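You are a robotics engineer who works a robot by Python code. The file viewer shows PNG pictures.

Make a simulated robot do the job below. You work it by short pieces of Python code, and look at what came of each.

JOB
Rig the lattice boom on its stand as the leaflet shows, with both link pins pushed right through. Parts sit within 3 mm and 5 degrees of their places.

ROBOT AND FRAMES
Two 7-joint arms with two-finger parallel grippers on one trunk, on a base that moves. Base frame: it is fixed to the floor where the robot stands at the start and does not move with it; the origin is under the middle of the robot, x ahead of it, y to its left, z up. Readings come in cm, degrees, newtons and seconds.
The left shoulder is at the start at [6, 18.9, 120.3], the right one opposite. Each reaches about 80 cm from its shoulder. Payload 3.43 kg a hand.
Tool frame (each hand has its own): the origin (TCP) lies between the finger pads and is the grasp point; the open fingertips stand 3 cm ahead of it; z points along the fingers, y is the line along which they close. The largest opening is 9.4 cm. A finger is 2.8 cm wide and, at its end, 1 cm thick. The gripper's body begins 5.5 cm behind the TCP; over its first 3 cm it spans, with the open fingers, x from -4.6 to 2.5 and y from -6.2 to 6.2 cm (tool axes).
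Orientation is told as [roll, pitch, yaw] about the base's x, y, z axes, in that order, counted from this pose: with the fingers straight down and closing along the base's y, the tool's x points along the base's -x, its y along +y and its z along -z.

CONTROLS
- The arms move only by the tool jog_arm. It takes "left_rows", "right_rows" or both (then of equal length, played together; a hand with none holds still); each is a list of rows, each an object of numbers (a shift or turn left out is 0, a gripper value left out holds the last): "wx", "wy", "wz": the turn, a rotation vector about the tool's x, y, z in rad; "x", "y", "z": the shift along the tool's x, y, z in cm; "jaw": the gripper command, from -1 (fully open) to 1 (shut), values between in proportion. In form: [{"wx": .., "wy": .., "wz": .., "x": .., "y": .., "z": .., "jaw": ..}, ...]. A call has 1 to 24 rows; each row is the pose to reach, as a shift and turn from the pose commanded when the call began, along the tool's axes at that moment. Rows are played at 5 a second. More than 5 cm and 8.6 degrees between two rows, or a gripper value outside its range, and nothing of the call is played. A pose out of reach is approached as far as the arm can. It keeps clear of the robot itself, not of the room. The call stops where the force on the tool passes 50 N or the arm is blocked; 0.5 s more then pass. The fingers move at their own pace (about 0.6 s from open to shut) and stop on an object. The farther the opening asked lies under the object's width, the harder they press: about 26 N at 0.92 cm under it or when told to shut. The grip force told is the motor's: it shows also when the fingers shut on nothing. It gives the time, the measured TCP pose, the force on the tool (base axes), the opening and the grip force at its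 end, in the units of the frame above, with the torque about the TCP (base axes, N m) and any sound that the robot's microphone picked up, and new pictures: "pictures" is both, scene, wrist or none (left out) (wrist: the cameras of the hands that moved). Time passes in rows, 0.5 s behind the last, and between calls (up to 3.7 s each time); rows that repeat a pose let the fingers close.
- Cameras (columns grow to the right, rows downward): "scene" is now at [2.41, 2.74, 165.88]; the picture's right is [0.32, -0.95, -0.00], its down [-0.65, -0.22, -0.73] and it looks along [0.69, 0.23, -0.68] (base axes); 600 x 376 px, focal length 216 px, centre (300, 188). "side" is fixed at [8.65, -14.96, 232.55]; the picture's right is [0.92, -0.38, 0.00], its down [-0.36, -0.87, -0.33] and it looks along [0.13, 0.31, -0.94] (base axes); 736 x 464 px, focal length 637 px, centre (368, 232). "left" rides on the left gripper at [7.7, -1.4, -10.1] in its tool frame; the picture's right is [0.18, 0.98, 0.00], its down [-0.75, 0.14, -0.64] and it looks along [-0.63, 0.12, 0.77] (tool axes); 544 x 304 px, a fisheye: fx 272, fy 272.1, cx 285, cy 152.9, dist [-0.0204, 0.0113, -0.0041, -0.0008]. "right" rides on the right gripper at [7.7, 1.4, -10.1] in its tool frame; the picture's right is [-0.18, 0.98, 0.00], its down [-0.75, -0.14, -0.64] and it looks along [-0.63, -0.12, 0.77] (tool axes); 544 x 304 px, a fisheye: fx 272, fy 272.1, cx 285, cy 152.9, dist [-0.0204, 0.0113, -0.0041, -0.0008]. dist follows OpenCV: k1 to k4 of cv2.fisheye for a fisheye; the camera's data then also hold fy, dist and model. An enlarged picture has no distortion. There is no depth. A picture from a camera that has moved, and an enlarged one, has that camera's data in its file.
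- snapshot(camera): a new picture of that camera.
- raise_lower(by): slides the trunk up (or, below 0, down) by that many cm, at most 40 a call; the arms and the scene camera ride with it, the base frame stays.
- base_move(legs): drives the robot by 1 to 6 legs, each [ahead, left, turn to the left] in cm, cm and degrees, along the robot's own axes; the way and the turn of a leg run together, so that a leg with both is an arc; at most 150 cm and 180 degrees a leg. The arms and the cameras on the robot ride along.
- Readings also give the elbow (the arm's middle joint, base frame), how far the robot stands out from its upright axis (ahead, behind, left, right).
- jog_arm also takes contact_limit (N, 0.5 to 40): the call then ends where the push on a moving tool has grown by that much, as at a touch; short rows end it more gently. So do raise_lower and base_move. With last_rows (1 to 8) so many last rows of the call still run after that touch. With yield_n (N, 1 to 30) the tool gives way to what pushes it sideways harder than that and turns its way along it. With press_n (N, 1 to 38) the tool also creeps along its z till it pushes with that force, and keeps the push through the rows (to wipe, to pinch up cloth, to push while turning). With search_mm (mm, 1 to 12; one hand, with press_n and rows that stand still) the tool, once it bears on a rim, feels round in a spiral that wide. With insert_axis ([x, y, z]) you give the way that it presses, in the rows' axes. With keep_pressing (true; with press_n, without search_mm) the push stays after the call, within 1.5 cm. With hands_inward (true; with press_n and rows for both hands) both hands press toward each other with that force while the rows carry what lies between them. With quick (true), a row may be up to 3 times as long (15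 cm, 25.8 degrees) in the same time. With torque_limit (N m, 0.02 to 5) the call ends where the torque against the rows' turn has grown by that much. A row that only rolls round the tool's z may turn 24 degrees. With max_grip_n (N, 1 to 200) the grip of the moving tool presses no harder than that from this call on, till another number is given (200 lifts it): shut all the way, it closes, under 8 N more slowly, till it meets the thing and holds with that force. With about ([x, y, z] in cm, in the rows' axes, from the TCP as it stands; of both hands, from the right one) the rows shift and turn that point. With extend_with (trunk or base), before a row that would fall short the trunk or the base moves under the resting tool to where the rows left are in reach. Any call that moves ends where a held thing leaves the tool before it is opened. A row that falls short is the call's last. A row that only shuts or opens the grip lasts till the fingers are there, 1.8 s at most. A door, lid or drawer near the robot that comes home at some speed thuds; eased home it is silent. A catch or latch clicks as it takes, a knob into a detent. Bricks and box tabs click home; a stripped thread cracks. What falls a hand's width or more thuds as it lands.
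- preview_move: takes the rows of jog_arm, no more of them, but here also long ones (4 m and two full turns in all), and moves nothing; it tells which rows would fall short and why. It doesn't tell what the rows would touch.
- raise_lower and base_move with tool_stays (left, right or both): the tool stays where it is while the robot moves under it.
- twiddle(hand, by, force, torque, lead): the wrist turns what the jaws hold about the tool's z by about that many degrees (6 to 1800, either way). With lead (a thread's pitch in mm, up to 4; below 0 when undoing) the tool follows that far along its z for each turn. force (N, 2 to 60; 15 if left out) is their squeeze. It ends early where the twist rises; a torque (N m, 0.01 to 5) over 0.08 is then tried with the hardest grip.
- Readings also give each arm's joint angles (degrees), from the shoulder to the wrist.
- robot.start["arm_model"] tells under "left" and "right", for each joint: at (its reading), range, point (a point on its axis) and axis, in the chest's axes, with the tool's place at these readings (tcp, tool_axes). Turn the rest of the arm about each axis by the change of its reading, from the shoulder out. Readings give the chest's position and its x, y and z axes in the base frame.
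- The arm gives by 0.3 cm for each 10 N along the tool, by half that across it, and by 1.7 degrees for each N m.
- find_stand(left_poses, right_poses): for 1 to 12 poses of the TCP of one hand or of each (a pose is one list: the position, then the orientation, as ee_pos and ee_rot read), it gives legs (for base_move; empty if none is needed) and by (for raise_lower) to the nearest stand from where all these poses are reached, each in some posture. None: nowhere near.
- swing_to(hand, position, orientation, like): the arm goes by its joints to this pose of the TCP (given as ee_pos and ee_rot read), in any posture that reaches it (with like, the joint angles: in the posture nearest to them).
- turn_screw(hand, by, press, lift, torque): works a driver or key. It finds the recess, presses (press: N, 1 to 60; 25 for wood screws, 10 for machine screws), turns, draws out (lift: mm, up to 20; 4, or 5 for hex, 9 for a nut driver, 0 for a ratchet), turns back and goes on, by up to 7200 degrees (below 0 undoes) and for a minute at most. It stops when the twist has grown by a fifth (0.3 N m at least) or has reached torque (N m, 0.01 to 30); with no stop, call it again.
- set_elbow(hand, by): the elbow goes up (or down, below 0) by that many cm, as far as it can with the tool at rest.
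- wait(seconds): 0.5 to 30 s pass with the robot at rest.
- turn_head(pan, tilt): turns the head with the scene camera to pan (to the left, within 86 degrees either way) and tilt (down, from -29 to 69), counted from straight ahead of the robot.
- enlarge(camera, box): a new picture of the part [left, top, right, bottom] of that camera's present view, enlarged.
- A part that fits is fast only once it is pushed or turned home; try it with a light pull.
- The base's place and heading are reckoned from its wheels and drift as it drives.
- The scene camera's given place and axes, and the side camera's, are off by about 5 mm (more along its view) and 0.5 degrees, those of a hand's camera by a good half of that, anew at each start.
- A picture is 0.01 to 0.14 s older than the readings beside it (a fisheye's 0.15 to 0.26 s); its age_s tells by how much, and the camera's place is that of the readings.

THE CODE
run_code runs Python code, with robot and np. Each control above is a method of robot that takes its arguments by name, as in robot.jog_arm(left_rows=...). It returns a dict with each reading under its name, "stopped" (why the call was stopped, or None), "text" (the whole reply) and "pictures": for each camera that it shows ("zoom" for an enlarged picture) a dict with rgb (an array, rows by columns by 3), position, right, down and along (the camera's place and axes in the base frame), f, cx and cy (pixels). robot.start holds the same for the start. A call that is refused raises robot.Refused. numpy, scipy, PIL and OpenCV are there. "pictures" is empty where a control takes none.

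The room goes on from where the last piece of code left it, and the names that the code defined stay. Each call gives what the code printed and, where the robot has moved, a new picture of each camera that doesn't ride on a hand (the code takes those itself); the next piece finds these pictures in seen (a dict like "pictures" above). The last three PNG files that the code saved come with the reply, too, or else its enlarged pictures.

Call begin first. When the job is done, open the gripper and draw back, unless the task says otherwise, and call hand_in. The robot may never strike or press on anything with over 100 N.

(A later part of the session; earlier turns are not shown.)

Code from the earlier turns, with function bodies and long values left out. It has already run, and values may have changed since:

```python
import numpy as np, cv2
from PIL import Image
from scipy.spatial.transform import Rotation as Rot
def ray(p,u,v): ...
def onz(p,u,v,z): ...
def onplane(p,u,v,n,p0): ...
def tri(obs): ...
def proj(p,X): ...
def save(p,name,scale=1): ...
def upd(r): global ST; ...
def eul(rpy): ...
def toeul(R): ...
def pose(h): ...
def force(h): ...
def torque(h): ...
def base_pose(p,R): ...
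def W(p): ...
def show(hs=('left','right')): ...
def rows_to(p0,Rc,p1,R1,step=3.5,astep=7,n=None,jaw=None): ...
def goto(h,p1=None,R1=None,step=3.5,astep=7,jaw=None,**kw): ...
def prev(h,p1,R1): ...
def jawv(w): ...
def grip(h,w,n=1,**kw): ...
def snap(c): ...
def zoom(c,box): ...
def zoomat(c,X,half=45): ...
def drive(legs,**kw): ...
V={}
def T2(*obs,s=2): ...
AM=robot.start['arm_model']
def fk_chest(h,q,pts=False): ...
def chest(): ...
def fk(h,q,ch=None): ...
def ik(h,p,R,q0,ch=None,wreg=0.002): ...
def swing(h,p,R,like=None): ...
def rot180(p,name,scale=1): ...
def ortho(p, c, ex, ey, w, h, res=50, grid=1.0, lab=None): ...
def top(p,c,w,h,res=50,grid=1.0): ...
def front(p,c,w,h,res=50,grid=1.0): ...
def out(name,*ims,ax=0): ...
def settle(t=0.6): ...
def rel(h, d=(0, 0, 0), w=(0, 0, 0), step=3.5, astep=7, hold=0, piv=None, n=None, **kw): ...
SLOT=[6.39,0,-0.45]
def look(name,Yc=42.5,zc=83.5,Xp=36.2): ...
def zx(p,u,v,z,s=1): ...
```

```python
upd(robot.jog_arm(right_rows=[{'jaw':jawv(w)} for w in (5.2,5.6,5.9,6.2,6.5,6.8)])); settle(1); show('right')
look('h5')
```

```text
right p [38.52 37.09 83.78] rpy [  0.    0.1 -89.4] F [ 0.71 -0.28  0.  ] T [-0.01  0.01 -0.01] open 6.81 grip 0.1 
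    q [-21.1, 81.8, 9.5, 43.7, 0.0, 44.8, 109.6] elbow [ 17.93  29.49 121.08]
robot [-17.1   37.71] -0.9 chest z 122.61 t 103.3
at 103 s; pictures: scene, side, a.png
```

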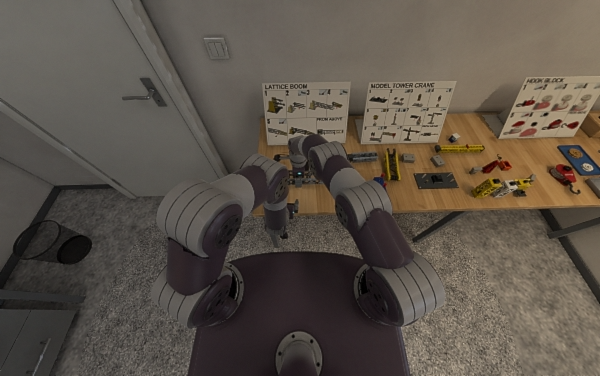

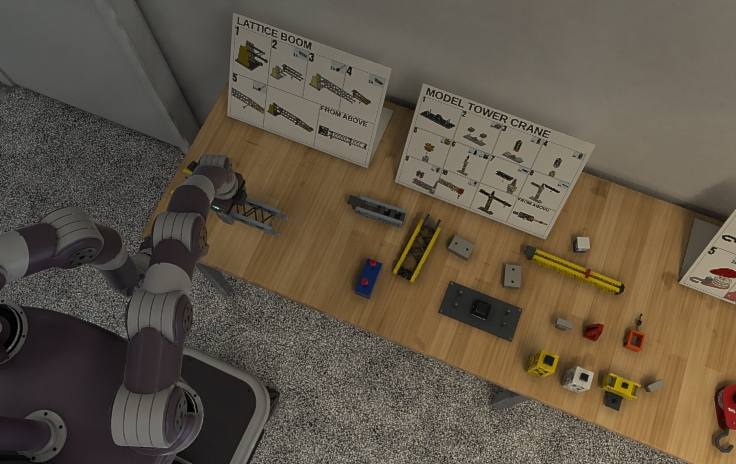

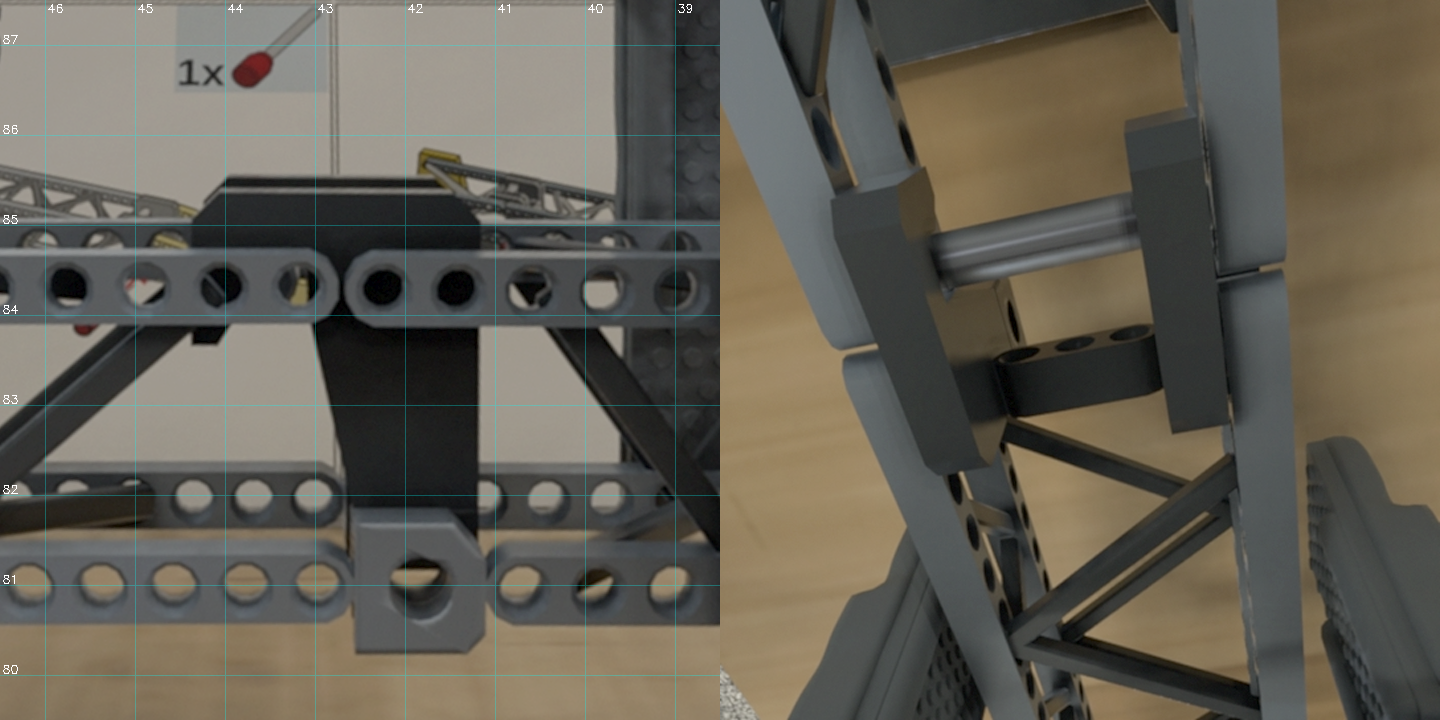

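```python
grip('right',8.5)
rel('right',[0,0,12],step=1.5)
goto('right',[36,15,98],eul([0,0,-45]))
goto('right',[36,2,94],eul([0,0,0]),jaw=-1); 
goto('left',[24,42.3,81.7],eul([0,-55,-5]),step=1.5,astep=4); settle(); show()
V['e1']=zoomat('left',[35.4,41.9,81.1],40); print(V['e1']['position'])
out('a.png',front('e1',[35.4,41.9,81.6],6,5,res=150,grid=0.5))
V['p1']=zoomat('right',[35,0,80],80); save(V['p1'],'b.png',2)
```

```text
left p [23.92 42.16 81.68] rpy [ -0.1 -54.9  -4.8] F [-0.35 -0.35  0.2 ] T [-0.01 -0.01 -0.01] open 9.42 grip 0.1 
    q [-34.5, 50.6, 74.0, 65.6, 27.6, -64.0, 5.9] elbow [  8.17  42.81 120.85]
right p [35.94  2.02 93.73] rpy [ 0.5  0.  -0. ] F [ 0.99 -0.42 -0.9 ] T [0.01 0.04 0.02] open 9.39 grip 0.1 
    q [18.5, 56.6, 17.5, 64.2, 0.5, 41.7, -19.9] elbow [ 16.57   8.73 132.25]
robot [-17.1   37.71] -0.9 chest z 122.57 t 112.0
[11.14 41.9  81.31]
at 112 s; pictures: scene, side, a.png, b.png
```

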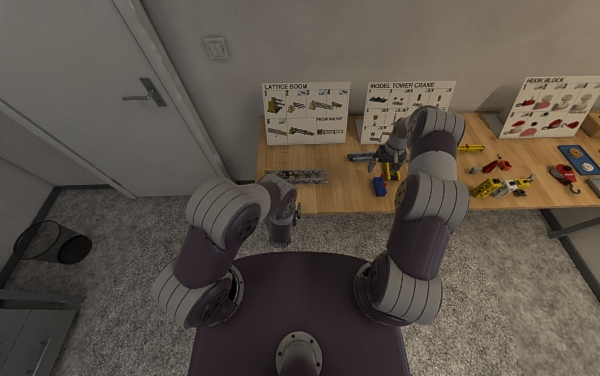

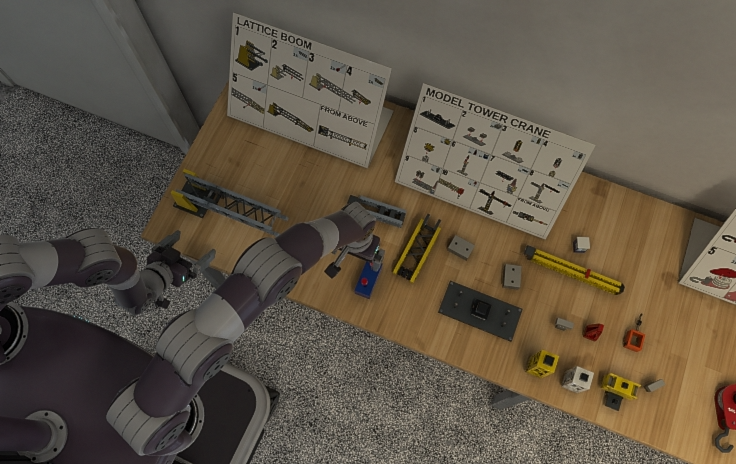

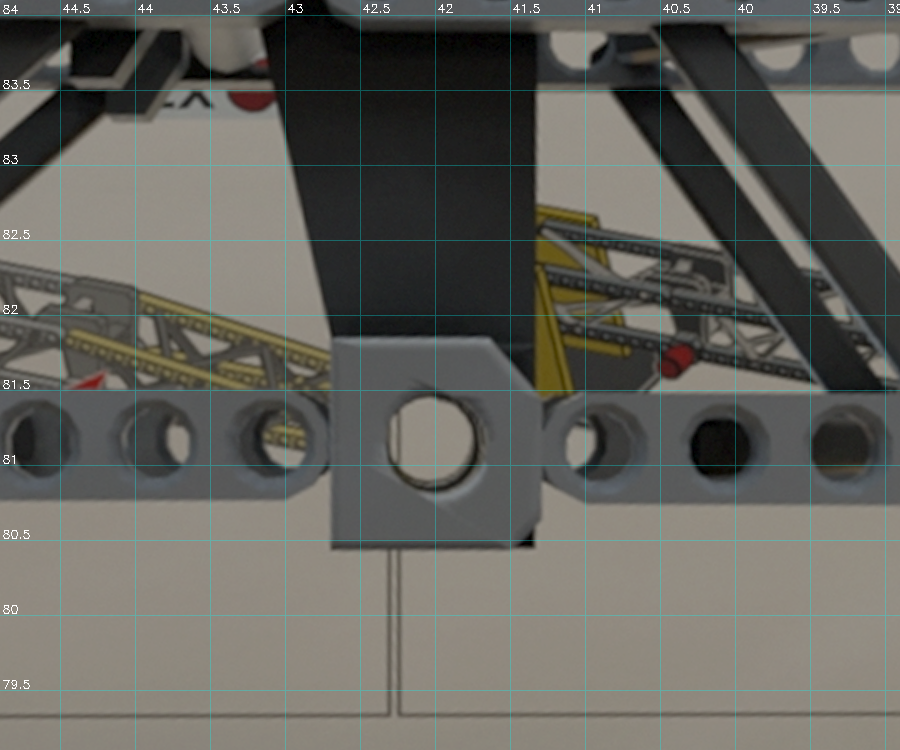

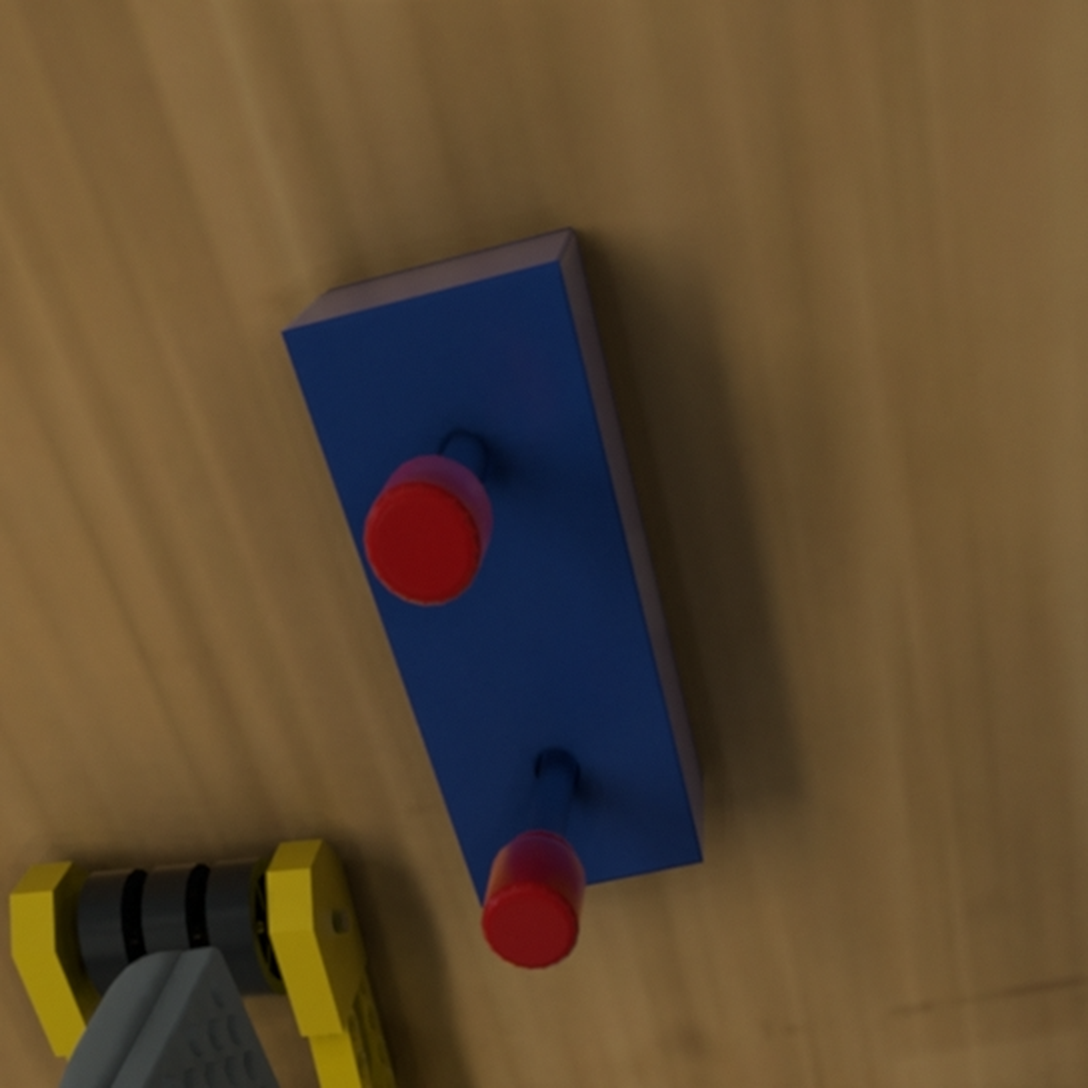

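```python
def allik(h,p,R,N=14,ch=None):
    rng=np.random.default_rng(0); S_=[]
    lo,hi=np.array(AM[h]['range']).T
    for i in range(N):
        q0=np.array([0,40,50,70,0,-40,0.]); q0[4]=rng.uniform(-150,150); q0[5]=rng.uniform(-90,50); q0[6]=rng.uniform(-160,160)
        q,e=ik(h,np.array(p,float),R,q0,ch)
        if e<0.05 and not any(abs(q[4:]-s[4:]).max()<40 for s in S_): S_.append(q)
    return [np.round(s).astype(int).tolist() for s in S_]
for al in (20,30):
  for p_ in ([32.5,42,82],[24,42,82],[32.5,24.4,82],[24,24.4,82]):
    print(al,p_,allik('right',p_,eul([0,90-al,180])))
print(allik('right',[32,0,86],eul([0,-20,-20])))
goto('right',[27,2,93],eul([0,0,-20])); settle(); show('right')
V['p2']=zoomat('right',[35,0,81],70); save(V['p2'],'b.png',2)
```

```text
20 [32.5, 42, 82] [[-45, 70, 77, 10, -128, 55, -19], [-45, 70, 72, 19, 51, -57, 165]]
20 [24, 42, 82] [[-57, 82, 28, 80, 53, -76, -172], [-57, 62, 83, 25, 59, -65, 171]]
20 [32.5, 24.4, 82] []
20 [24, 24.4, 82] [[-21, 71, 59, 75, 19, -93, -172]]
30 [32.5, 42, 82] [[-43, 71, 41, 61, -135, 55, -6], [-43, 61, 78, 19, 55, -45, 159]]
30 [24, 42, 82] [[-54, 77, 26, 87, 49, -66, -172], [-54, 54, 81, 37, -122, 55, -9], [-54, 52, 88, 27, 60, -53, 167]]
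30 [32.5, 24.4, 82] []
30 [24, 24.4, 82] [[-19, 69, 48, 90, 16, -85, -172]]
[[23, 48, 43, 69, 92, 1, -95], [23, 46, 48, 65, -140, -2, 136], [23, 42, 57, 56, 15, 5, -18], [23, 51, 37, 74, 141, 2, -145], [23, 49, 40, 72, -58, -1, 55]]
right p [27.08  2.15 92.92] rpy [ -0.1  -0.2 -20.2] F [-0.21 -0.49  0.1 ] T [0.04 0.01 0.  ] open 9.39 grip 0.0 
    q [22.1, 42.1, 28.5, 83.6, -0.2, 25.6, -2.7] elbow [ 13.1    8.56 136.36]
robot [-17.1   37.71] -0.9 chest z 122.57 t 113.7
at 114 s; pictures: scene, side, b.png
```

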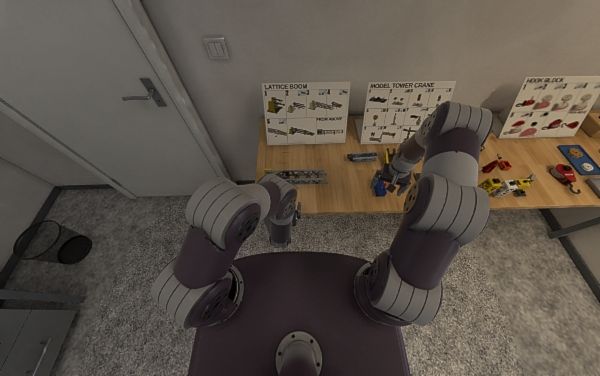

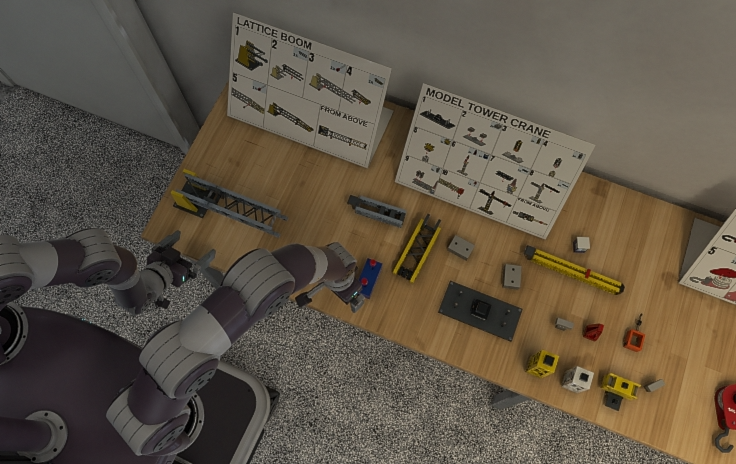

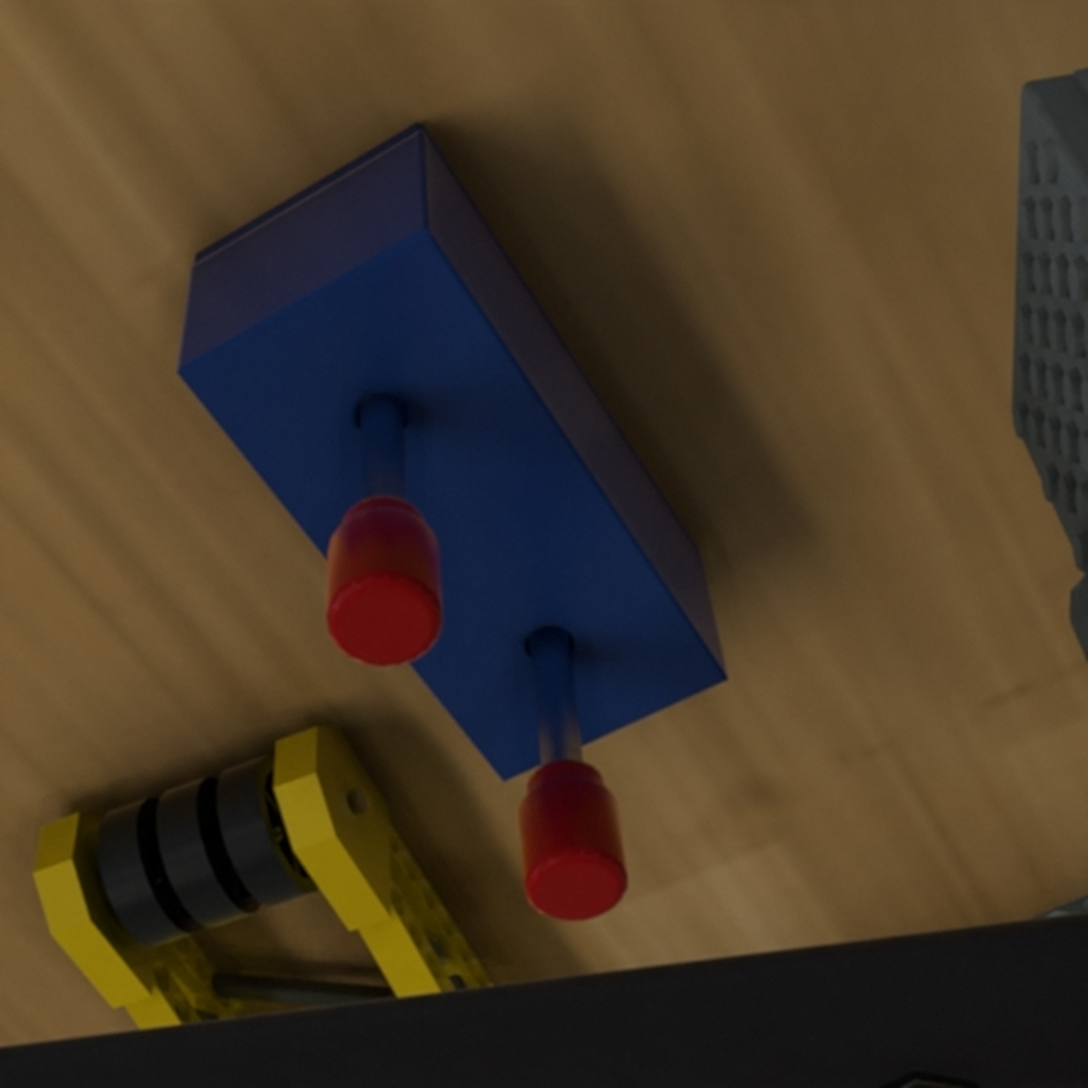

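```python
print('head1',T2(('p1',423,542),('p2',384,619)))
print('head2',T2(('p1',530,924),('p2',576,884)))
print('hole1',T2(('p1',465,456),('p2',382,413)))
print('hole2',T2(('p1',557,770),('p2',549,644)))
print('blk top',T2(('p1',283,331),('p2',179,371)),T2(('p1',703,861),('p2',727,679)))
print('blk bottom',T2(('p1',571,228),('p2',418,124)))
h1=T2(('p1',423,542),('p2',384,619))[0]
d=h1-V['p2']['position']; d[2]=0; d/=np.linalg.norm(d); ex=np.cross(d,[0,0,1])
out('a.png',ortho('p2',h1-[0,0,3],ex,[0,0,1],4,9,res=90,grid=0.5))
```

```text
head1 (array([32.98, -1.09, 83.98]), [0.008, 0.008])
head2 (array([38.19, -1.16, 83.94]), [0.014, 0.014])
hole1 (array([33.12, -1.2 , 79.06]), [0.037, 0.037])
hole2 (array([37.98, -1.08, 79.02]), [0.027, 0.027])
blk top (array([31.12, -3.23, 79.07]), [0.028, 0.028]) (array([40.03,  0.97, 78.98]), [0.016, 0.016])
blk bottom (array([31.  ,  0.69, 75.79]), [0.024, 0.024])
at 114 s; pictures: a.png
```

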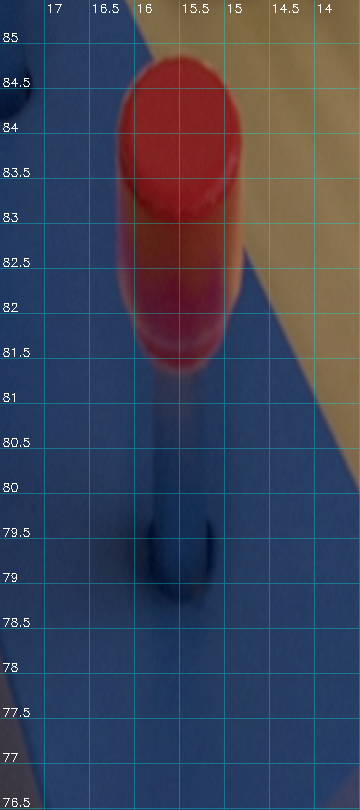

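```python
AL=25
def Rins(roll=-20,yaw=0.5): return Rot.from_euler('z',yaw,degrees=True).as_matrix()@Rot.from_euler('x',roll,degrees=True).as_matrix()@eul([0,90-AL,180])
for p_ in ([33,42,82],[24,42,82],[20,40,98]):
    print('ins',p_,allik('right',p_,Rins()))
for yaw in (-90,-70,60):
    print('pick',yaw,allik('right',[33,-1,85],eul([0,-AL,yaw])),allik('right',[33,-1,95],eul([0,-AL,yaw])))
for yaw in (-80,):
    print('obs',allik('left',[30,60,85],eul([0,-45,yaw])),allik('left',[22,60,98],eul([0,-45,yaw])))
```

```text
ins [33, 42, 82] [[-47, 71, 67, 20, -115, 55, -44], [-47, 71, 64, 24, 64, -56, 138]]
ins [24, 42, 82] [[-58, 62, 75, 31, 71, -62, 146]]
ins [20, 40, 98] [[-63, 10, 91, 65, 77, -63, 144]]
pick -90 [[13, 58, 42, 49, 133, -34, -64], [13, 65, 25, 63, -52, 32, 122]] [[13, 41, 43, 59, 139, -39, -71], [13, 47, 28, 72, -45, 36, 114]]
pick -70 [[14, 52, 47, 53, 119, -23, -69], [14, 62, 24, 73, -75, 21, 126]] [[14, 36, 45, 67, 129, -26, -80], [14, 46, 23, 84, -60, 23, 110]]
pick 60 [[33, 68, 24, 54, 39, 42, -125], [33, 65, 35, 44, -143, -45, 58]] [[33, 51, 26, 63, 35, 47, -120], [33, 47, 37, 55, -146, -49, 61]]
obs [[26, 63, 38, 58, 58, 54, -154], [26, 58, 52, 44, -125, -56, 31]] [[32, 29, 46, 88, 56, 53, -160], [32, 19, 64, 73, -127, -57, 26]]
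at 114 s; pictures: none, as the robot has not moved
```

```python
goto('left',[19,50,98],eul([0,-50,-5]),step=2.5)
Rob=eul([0,-45,-78])
swing('left',[22,62,98],Rob,like=[32,19,64,73,-127,-57,26]); show('left')
goto('left',[27,62,85],Rob,step=2); settle(); show('left')
V['o1']=snap('left'); rot180(V['o1'],'a.png',2)
```

```text
left p [22.08 62.04 97.85] rpy [  0.  -45.1 -77.9] F [-0.21  0.35 -0.5 ] T [ 0.01 -0.01 -0.01] open 9.42 grip 0.0 
    q [34.7, 27.4, 47.4, 86.3, -125.6, -54.2, 21.6] elbow [  8.6   69.79 137.03]
robot [-17.1   37.71] -0.9 chest z 122.05 t 118.6
left p [27.23 61.88 85.25] rpy [ -0.3 -44.7 -77.8] F [ 0.42 -0.85 -0.3 ] T [ 0.02 -0.01  0.02] open 9.42 grip 0.1 
    q [30.2, 57.4, 42.2, 62.9, -121.5, -52.1, 21.4] elbow [ 14.09  70.57 124.54]
robot [-17.1  37.7] -0.9 chest z 122.0 t 121.1
at 121 s; pictures: scene, side, a.png
```

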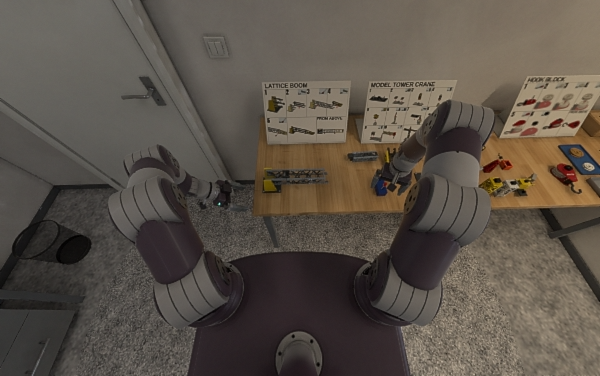

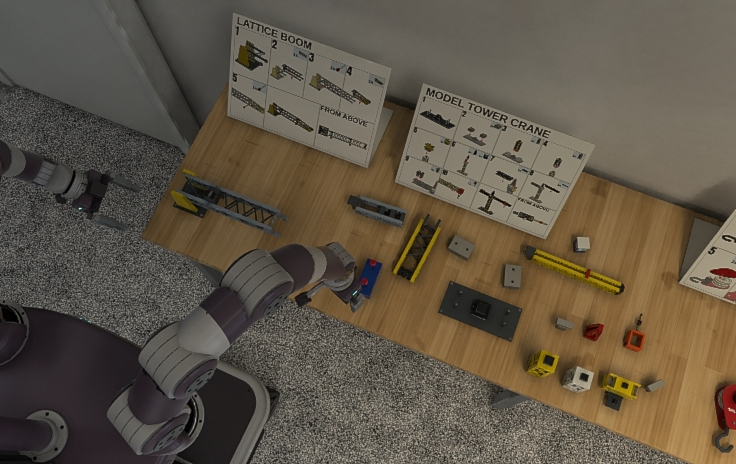

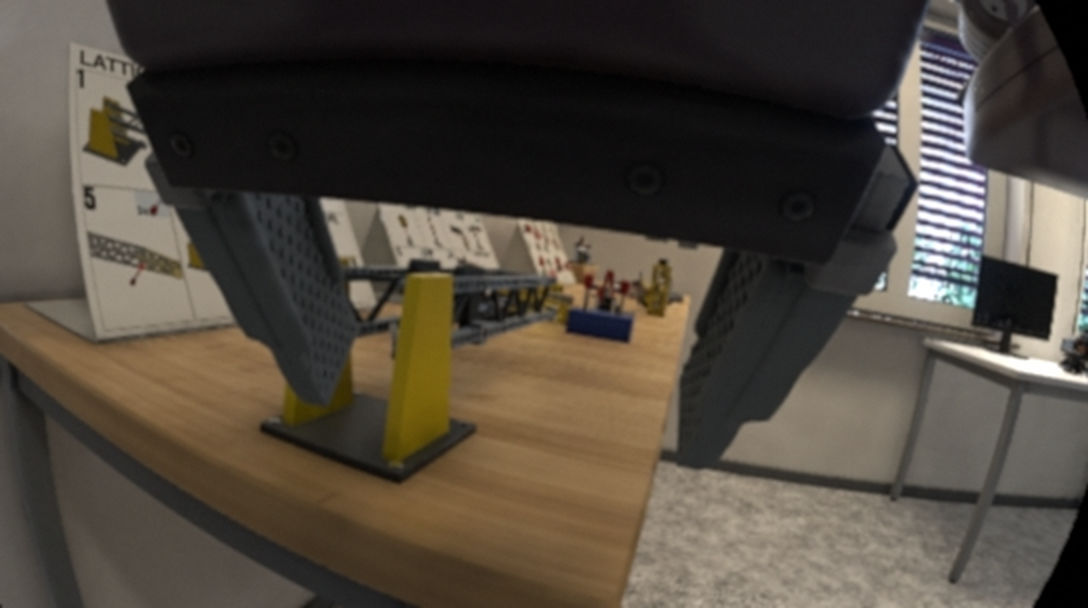

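```python
goto('right',[32,2,94],eul([0,0,-80]),jaw=jawv(3.4))
Rp=eul([0,-AL,-80]); Hc=np.array([33.0,-1.1,83.25]); Pp=Hc-1.9*Rp[:,2]
goto('right',Pp+[0,0,8],Rp,astep=5)
goto('right',Pp+[0,0,3],Rp,step=1.5); settle(); show('right'); print(Pp)
V['p3']=zoom('right',[200,20,380,180]); 
im=np.array(V['p3']['rgb'],np.uint8).copy()
p_,R_=pose('right')
def mark(im,p,X,c=(0,255,0),r=3):
    for u,v in proj(p,X): cv2.circle(im,(int(round(u)),int(round(v))),r,c,1)
mark(im,V['p3'],[[32.98,-1.09,83.98],[33.12,-1.2,79.06]]); mark(im,V['p3'],[p_+R_@[x,y,3] for x in (-.5,.5) for y in (-1.7,1.7)],(255,255,0))
Image.fromarray(im).resize((1088,1088),Image.LANCZOS).save('a.png')
```

```text
right p [32.85 -0.08 88.03] rpy [  0.  -25.  -80.1] F [ 0.42 -0.28 -0.5 ] T [-0.02  0.01  0.03] open 3.34 grip 0.2 
    q [12.7, 50.2, 38.6, 63.5, -55.2, 28.1, 116.0] elbow [ 15.9   11.95 128.9 ]
robot [-17.1   37.71] -0.9 chest z 122.0 t 127.0
[32.86 -0.31 84.97]
at 127 s; pictures: scene, side, a.png
```

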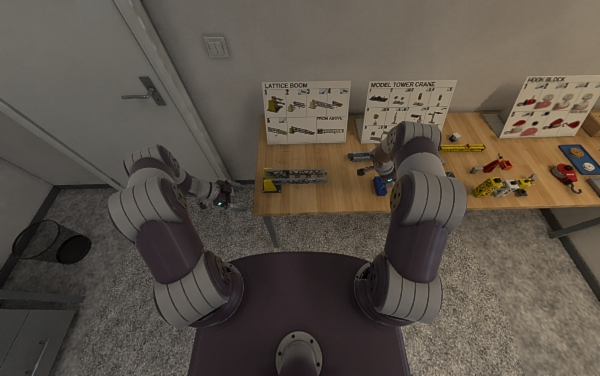

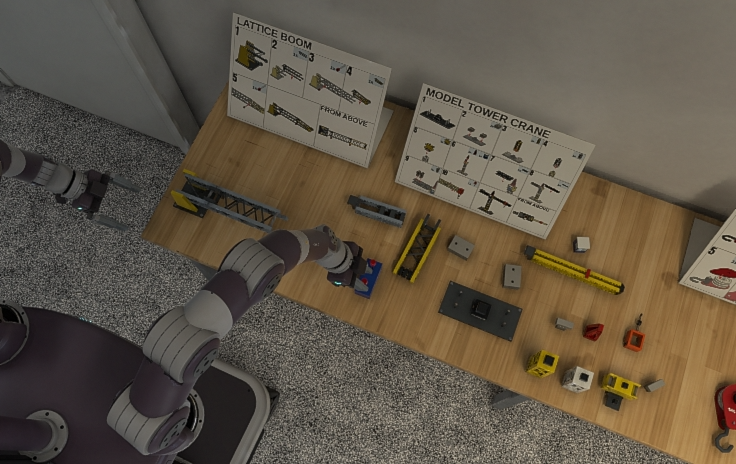

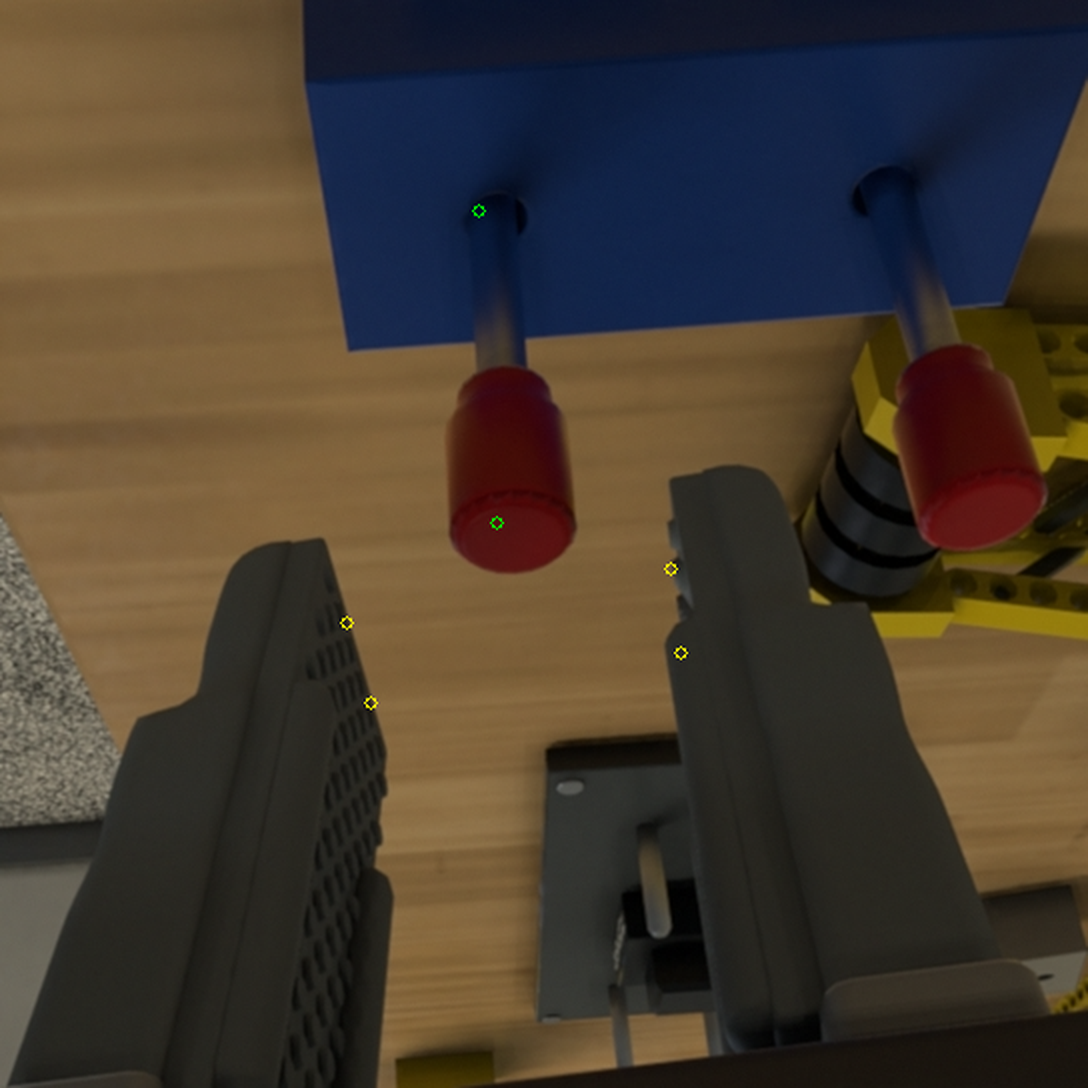

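```python
ht=onz(V['p3'],513/2,530/2,83.95); print(ht, T2(('p2',384,619),('p3',513,530)))
Hc=ht-[0,0,0.75]; Pp=Hc-2.15*Rp[:,2]; p_,R_=pose('right'); print(Pp)
rel('right',[Pp[0]-p_[0],Pp[1]-p_[1],0],n=1)
rel('right',[0,0,Pp[2]-p_[2]],step=0.5,contact_limit=4); settle(); show('right')
V['p4']=zoom('right',[200,20,380,180]); V['p4l']=zoomat('left',Hc,30)
out('a.png',np.array(V['p4']['rgb'],np.uint8),np.array(V['p4l']['rgb'],np.uint8)[::-1,::-1],ax=1)
```

```text
[33.16 -1.27 83.95] (array([33.09, -1.15, 83.96]), [0.085, 0.085])
[33.   -0.37 85.15]
right p [32.99 -0.41 85.03] rpy [  0.  -25.  -80.1] F [ 0.28 -0.57 -0.3 ] T [-0.01 -0.03  0.01] open 3.34 grip 0.1 
    q [12.9, 55.8, 38.6, 58.7, -56.5, 27.6, 117.2] elbow [ 16.45  11.89 126.31]
robot [-17.1   37.71] -0.9 chest z 122.0 t 129.8
at 130 s; pictures: scene, side, a.png
```

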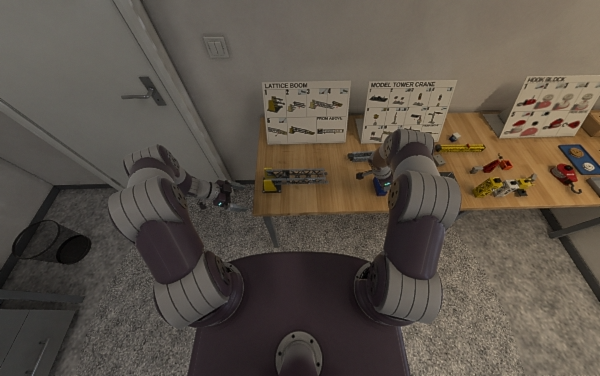

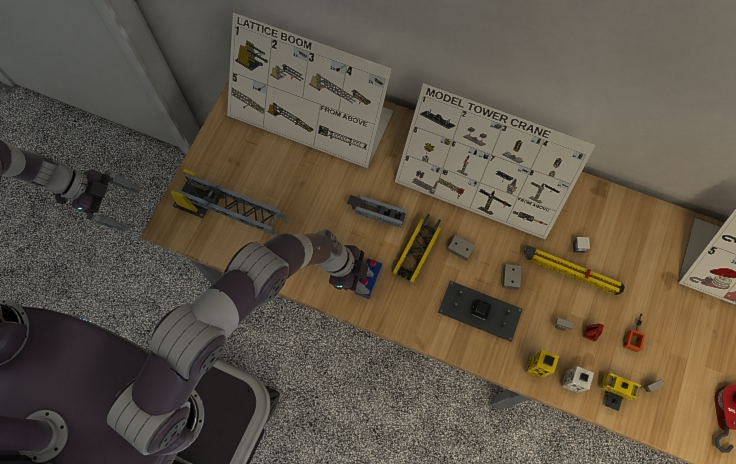

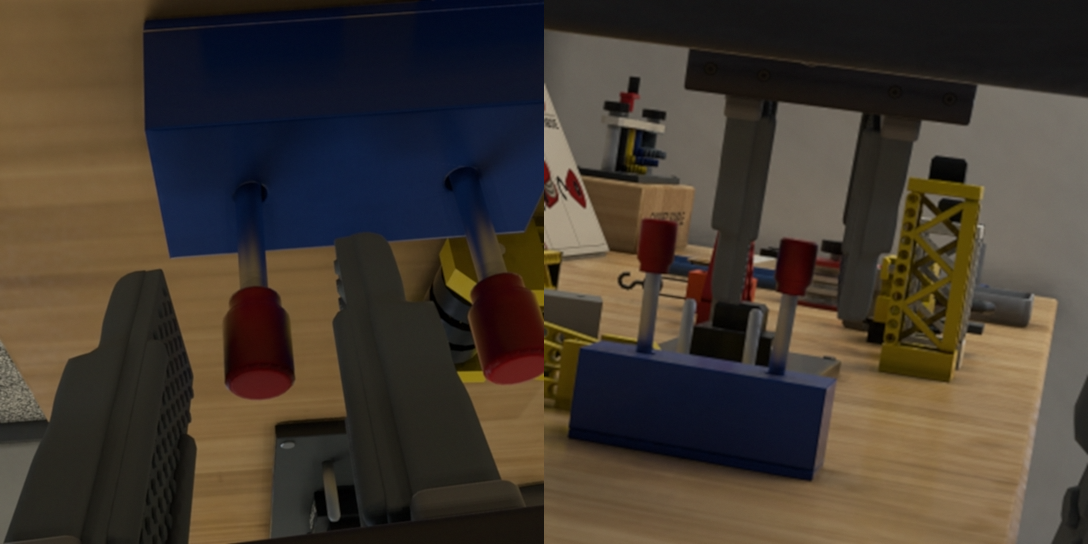

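```python
rel('right',[0,0,0.5],n=1)
upd(robot.jog_arm(right_rows=[{'jaw':jawv(w)} for w in (2.6,2.0,1.6,1.2)])); grip('right',0,n=2); settle(); show('right')
V['p5']=zoom('right',[200,20,380,180])
rel('right',[0,0,1.5],step=0.3,contact_limit=6); show('right')
V['p5l']=zoomat('left',Hc,30)
out('a.png',np.array(V['p5']['rgb'],np.uint8),np.array(V['p5l']['rgb'],np.uint8)[::-1,::-1],ax=1)
```

```text
right p [33.1  -0.36 85.61] rpy [ -0.5 -25.  -79.8] F [ 0.   0.  -0.2] T [-0.02  0.01 -0.02] open 1.26 grip 22.8 
    q [12.8, 55.3, 38.1, 59.4, -55.6, 28.1, 116.1] elbow [ 16.26  12.01 126.68]
robot [-17.1  37.7] -0.9 chest z 122.0 t 133.3
right p [33.06 -0.41 87.17] rpy [ -0.5 -25.  -79.8] F [0.71 0.28 0.  ] T [-0.02  0.01  0.01] open 1.26 grip 23.2 
    q [12.8, 52.5, 38.1, 61.4, -54.5, 28.5, 114.9] elbow [ 16.56  11.78 127.92]
robot [-17.1  37.7] -0.9 chest z 122.0 t 134.9
at 135 s; pictures: scene, side, a.png
```

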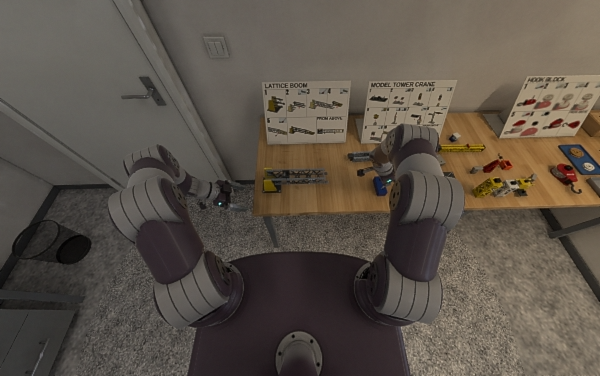

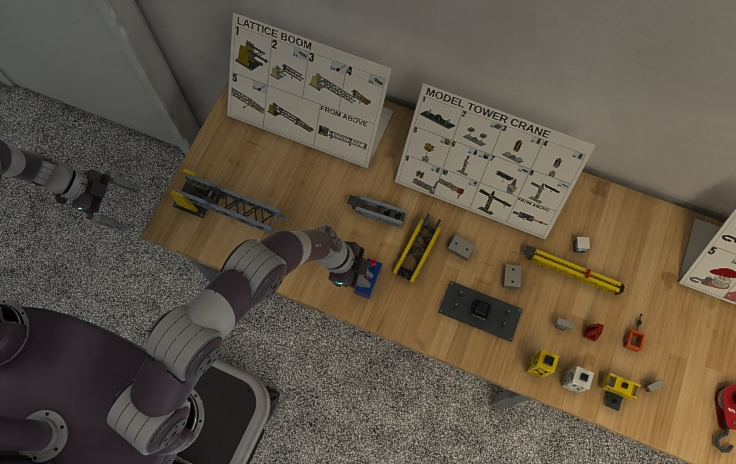

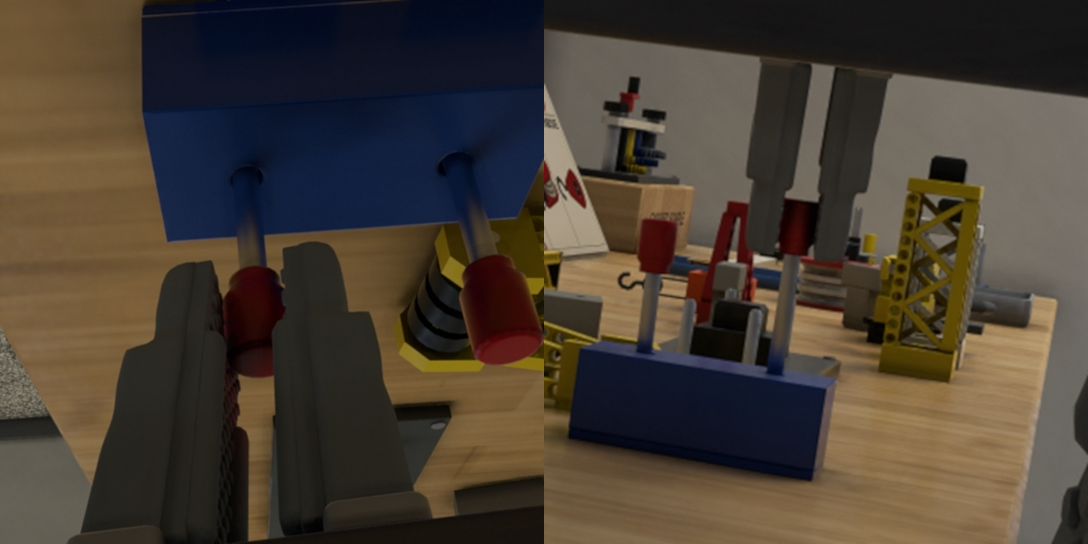

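```python
rel('right',[0,0,3],step=0.5,contact_limit=6)
rel('right',[0,0,10],step=2)
goto('right',[26,10,104],None,step=2.5); show('right')
V['p6']=zoom('right',[200,0,380,160])
q,e=ik('right',np.array([25,36,100.]),Rins(),[-58,20,80,60,70,-60,144]); print(q,e)
swing('right',[25,36,100],Rins(),like=q); settle(); show()
V['p7']=zoom('right',[200,0,380,160])
out('a.png',np.array(V['p6']['rgb'],np.uint8),np.array(V['p7']['rgb'],np.uint8),ax=1)
```

```text
right p [ 26.09   9.93 104.16] rpy [ -0.5 -25.  -79.8] F [-0.14 -0.71 -0.4 ] T [0.   0.03 0.02] open 1.26 grip 23.2 
    q [-0.5, 14.2, 41.7, 92.8, -45.5, 35.7, 117.9] elbow [  7.6   18.65 144.01]
robot [-17.1   37.71] -0.9 chest z 122.61 t 140.2
[-49.26   7.57  86.36  73.96  62.03 -60.38 146.48] 0.00045041386584801735
left p [27.17 61.85 85.14] rpy [  0.  -44.8 -77.8] F [-0.28 -0.14 -0.4 ] T [ 0.01 -0.01 -0.01] open 9.42 grip 0.1 
    q [30.1, 57.2, 42.2, 63.0, -121.5, -52.1, 21.5] elbow [ 14.03  70.47 124.72]
right p [25.01 36.11 99.95] rpy [  40.4   58.4 -143.2] F [ 0.42 -0.    0.4 ] T [ 0.    0.01 -0.01] open 1.26 grip 23.3 
    q [-49.4, 16.7, 69.3, 88.6, 58.8, -63.7, 153.3] elbow [  2.28  34.25 134.91]
robot [-17.1   37.71] -0.9 chest z 121.95 t 143.3
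at 143 s; pictures: scene, side, a.png
```

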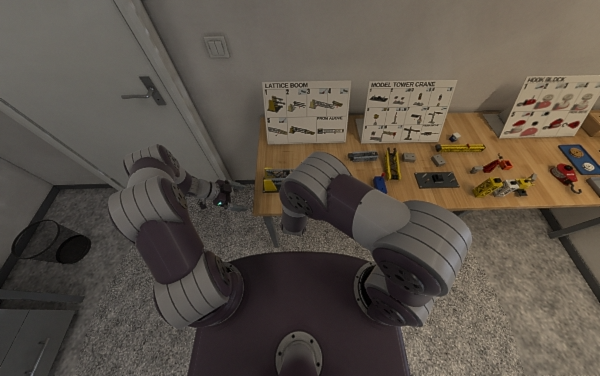

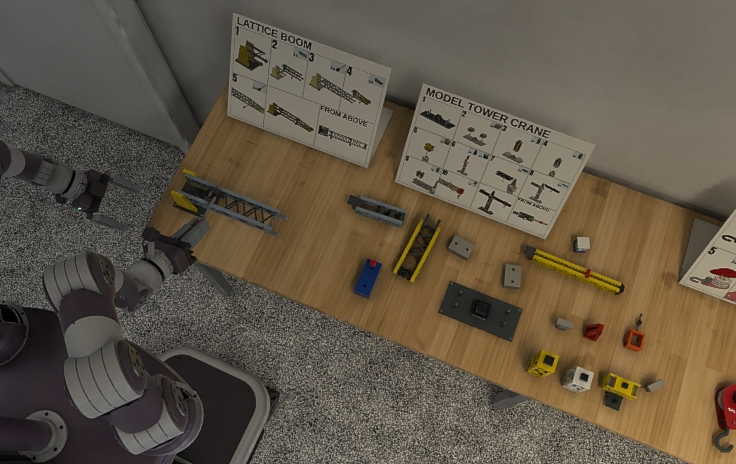

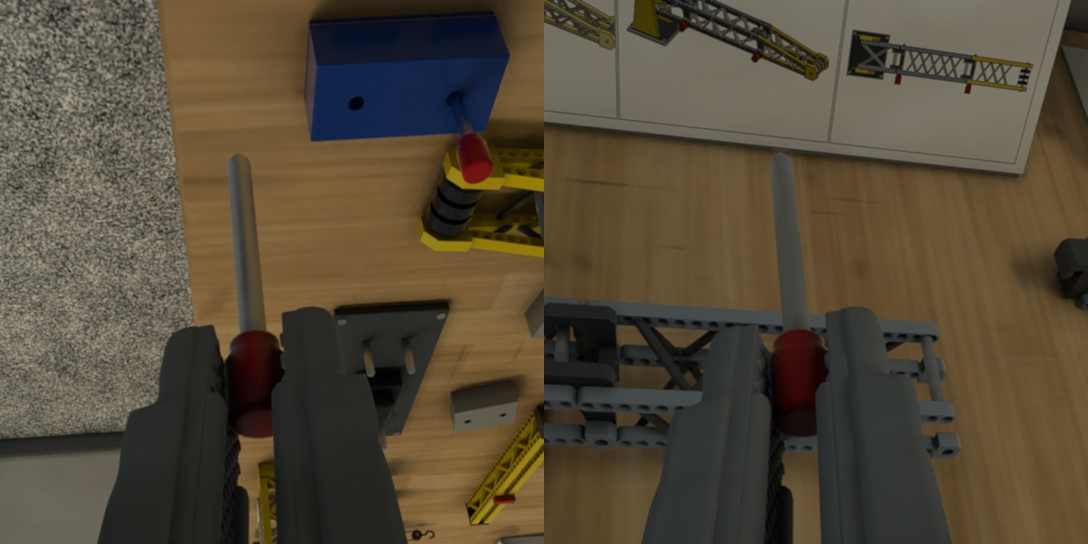

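```python
TIP=np.array([3.3,0,9.2])
Ri=Rins()
goto('right',np.array([31.5,42,90])-Ri@TIP,Ri,step=2); show('right')
goto('right',np.array([32.5,42,81.2])-Ri@TIP,Ri,step=1.5); settle(); show()
def look2(name,hl=32):
    p_,R_=pose('right'); t=p_+R_@TIP
    V[name+'l']=zoomat('left',t+[-1.5,0,0.3],hl); V[name+'r']=zoom('right',[195,0,335,60])
    Image.fromarray(np.array(V[name+'r']['rgb'],np.uint8)).resize((1088,1088),Image.LANCZOS).save('a.png')
    Image.fromarray(np.array(V[name+'l']['rgb'],np.uint8)).resize((1088,1088),Image.LANCZOS).save('b.png')
look2('i1',50)
```

```text
right p [21.88 42.13 90.75] rpy [  41.2   58.4 -143. ] F [-0.07  0.21  0.  ] T [-0.01 -0.02  0.  ] open 1.26 grip 22.8 
    q [-61.9, 41.5, 66.3, 68.1, 71.3, -65.4, 153.8] elbow [  0.51  40.25 125.85]
robot [-17.1  37.7] -0.9 chest z 121.95 t 145.1
left p [27.17 61.86 85.12] rpy [  0.  -44.8 -77.8] F [-0.42 -0.28  0.6 ] T [0.   0.03 0.01] open 9.42 grip 0.0 
    q [30.1, 56.9, 42.3, 63.2, -121.5, -52.1, 21.5] elbow [ 14.03  70.47 124.72]
right p [22.72 42.07 82.27] rpy [  41.3   58.4 -142.9] F [ 0.28 -0.    0.1 ] T [-0.01  0.01 -0.02] open 1.26 grip 23.3 
    q [-60.3, 63.9, 59.1, 54.5, 69.1, -65.9, 155.5] elbow [  1.5   40.84 117.23]
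robot [-17.1  37.7] -0.9 chest z 121.77 t 147.5
at 148 s; pictures: scene, side, a.png, b.png
```

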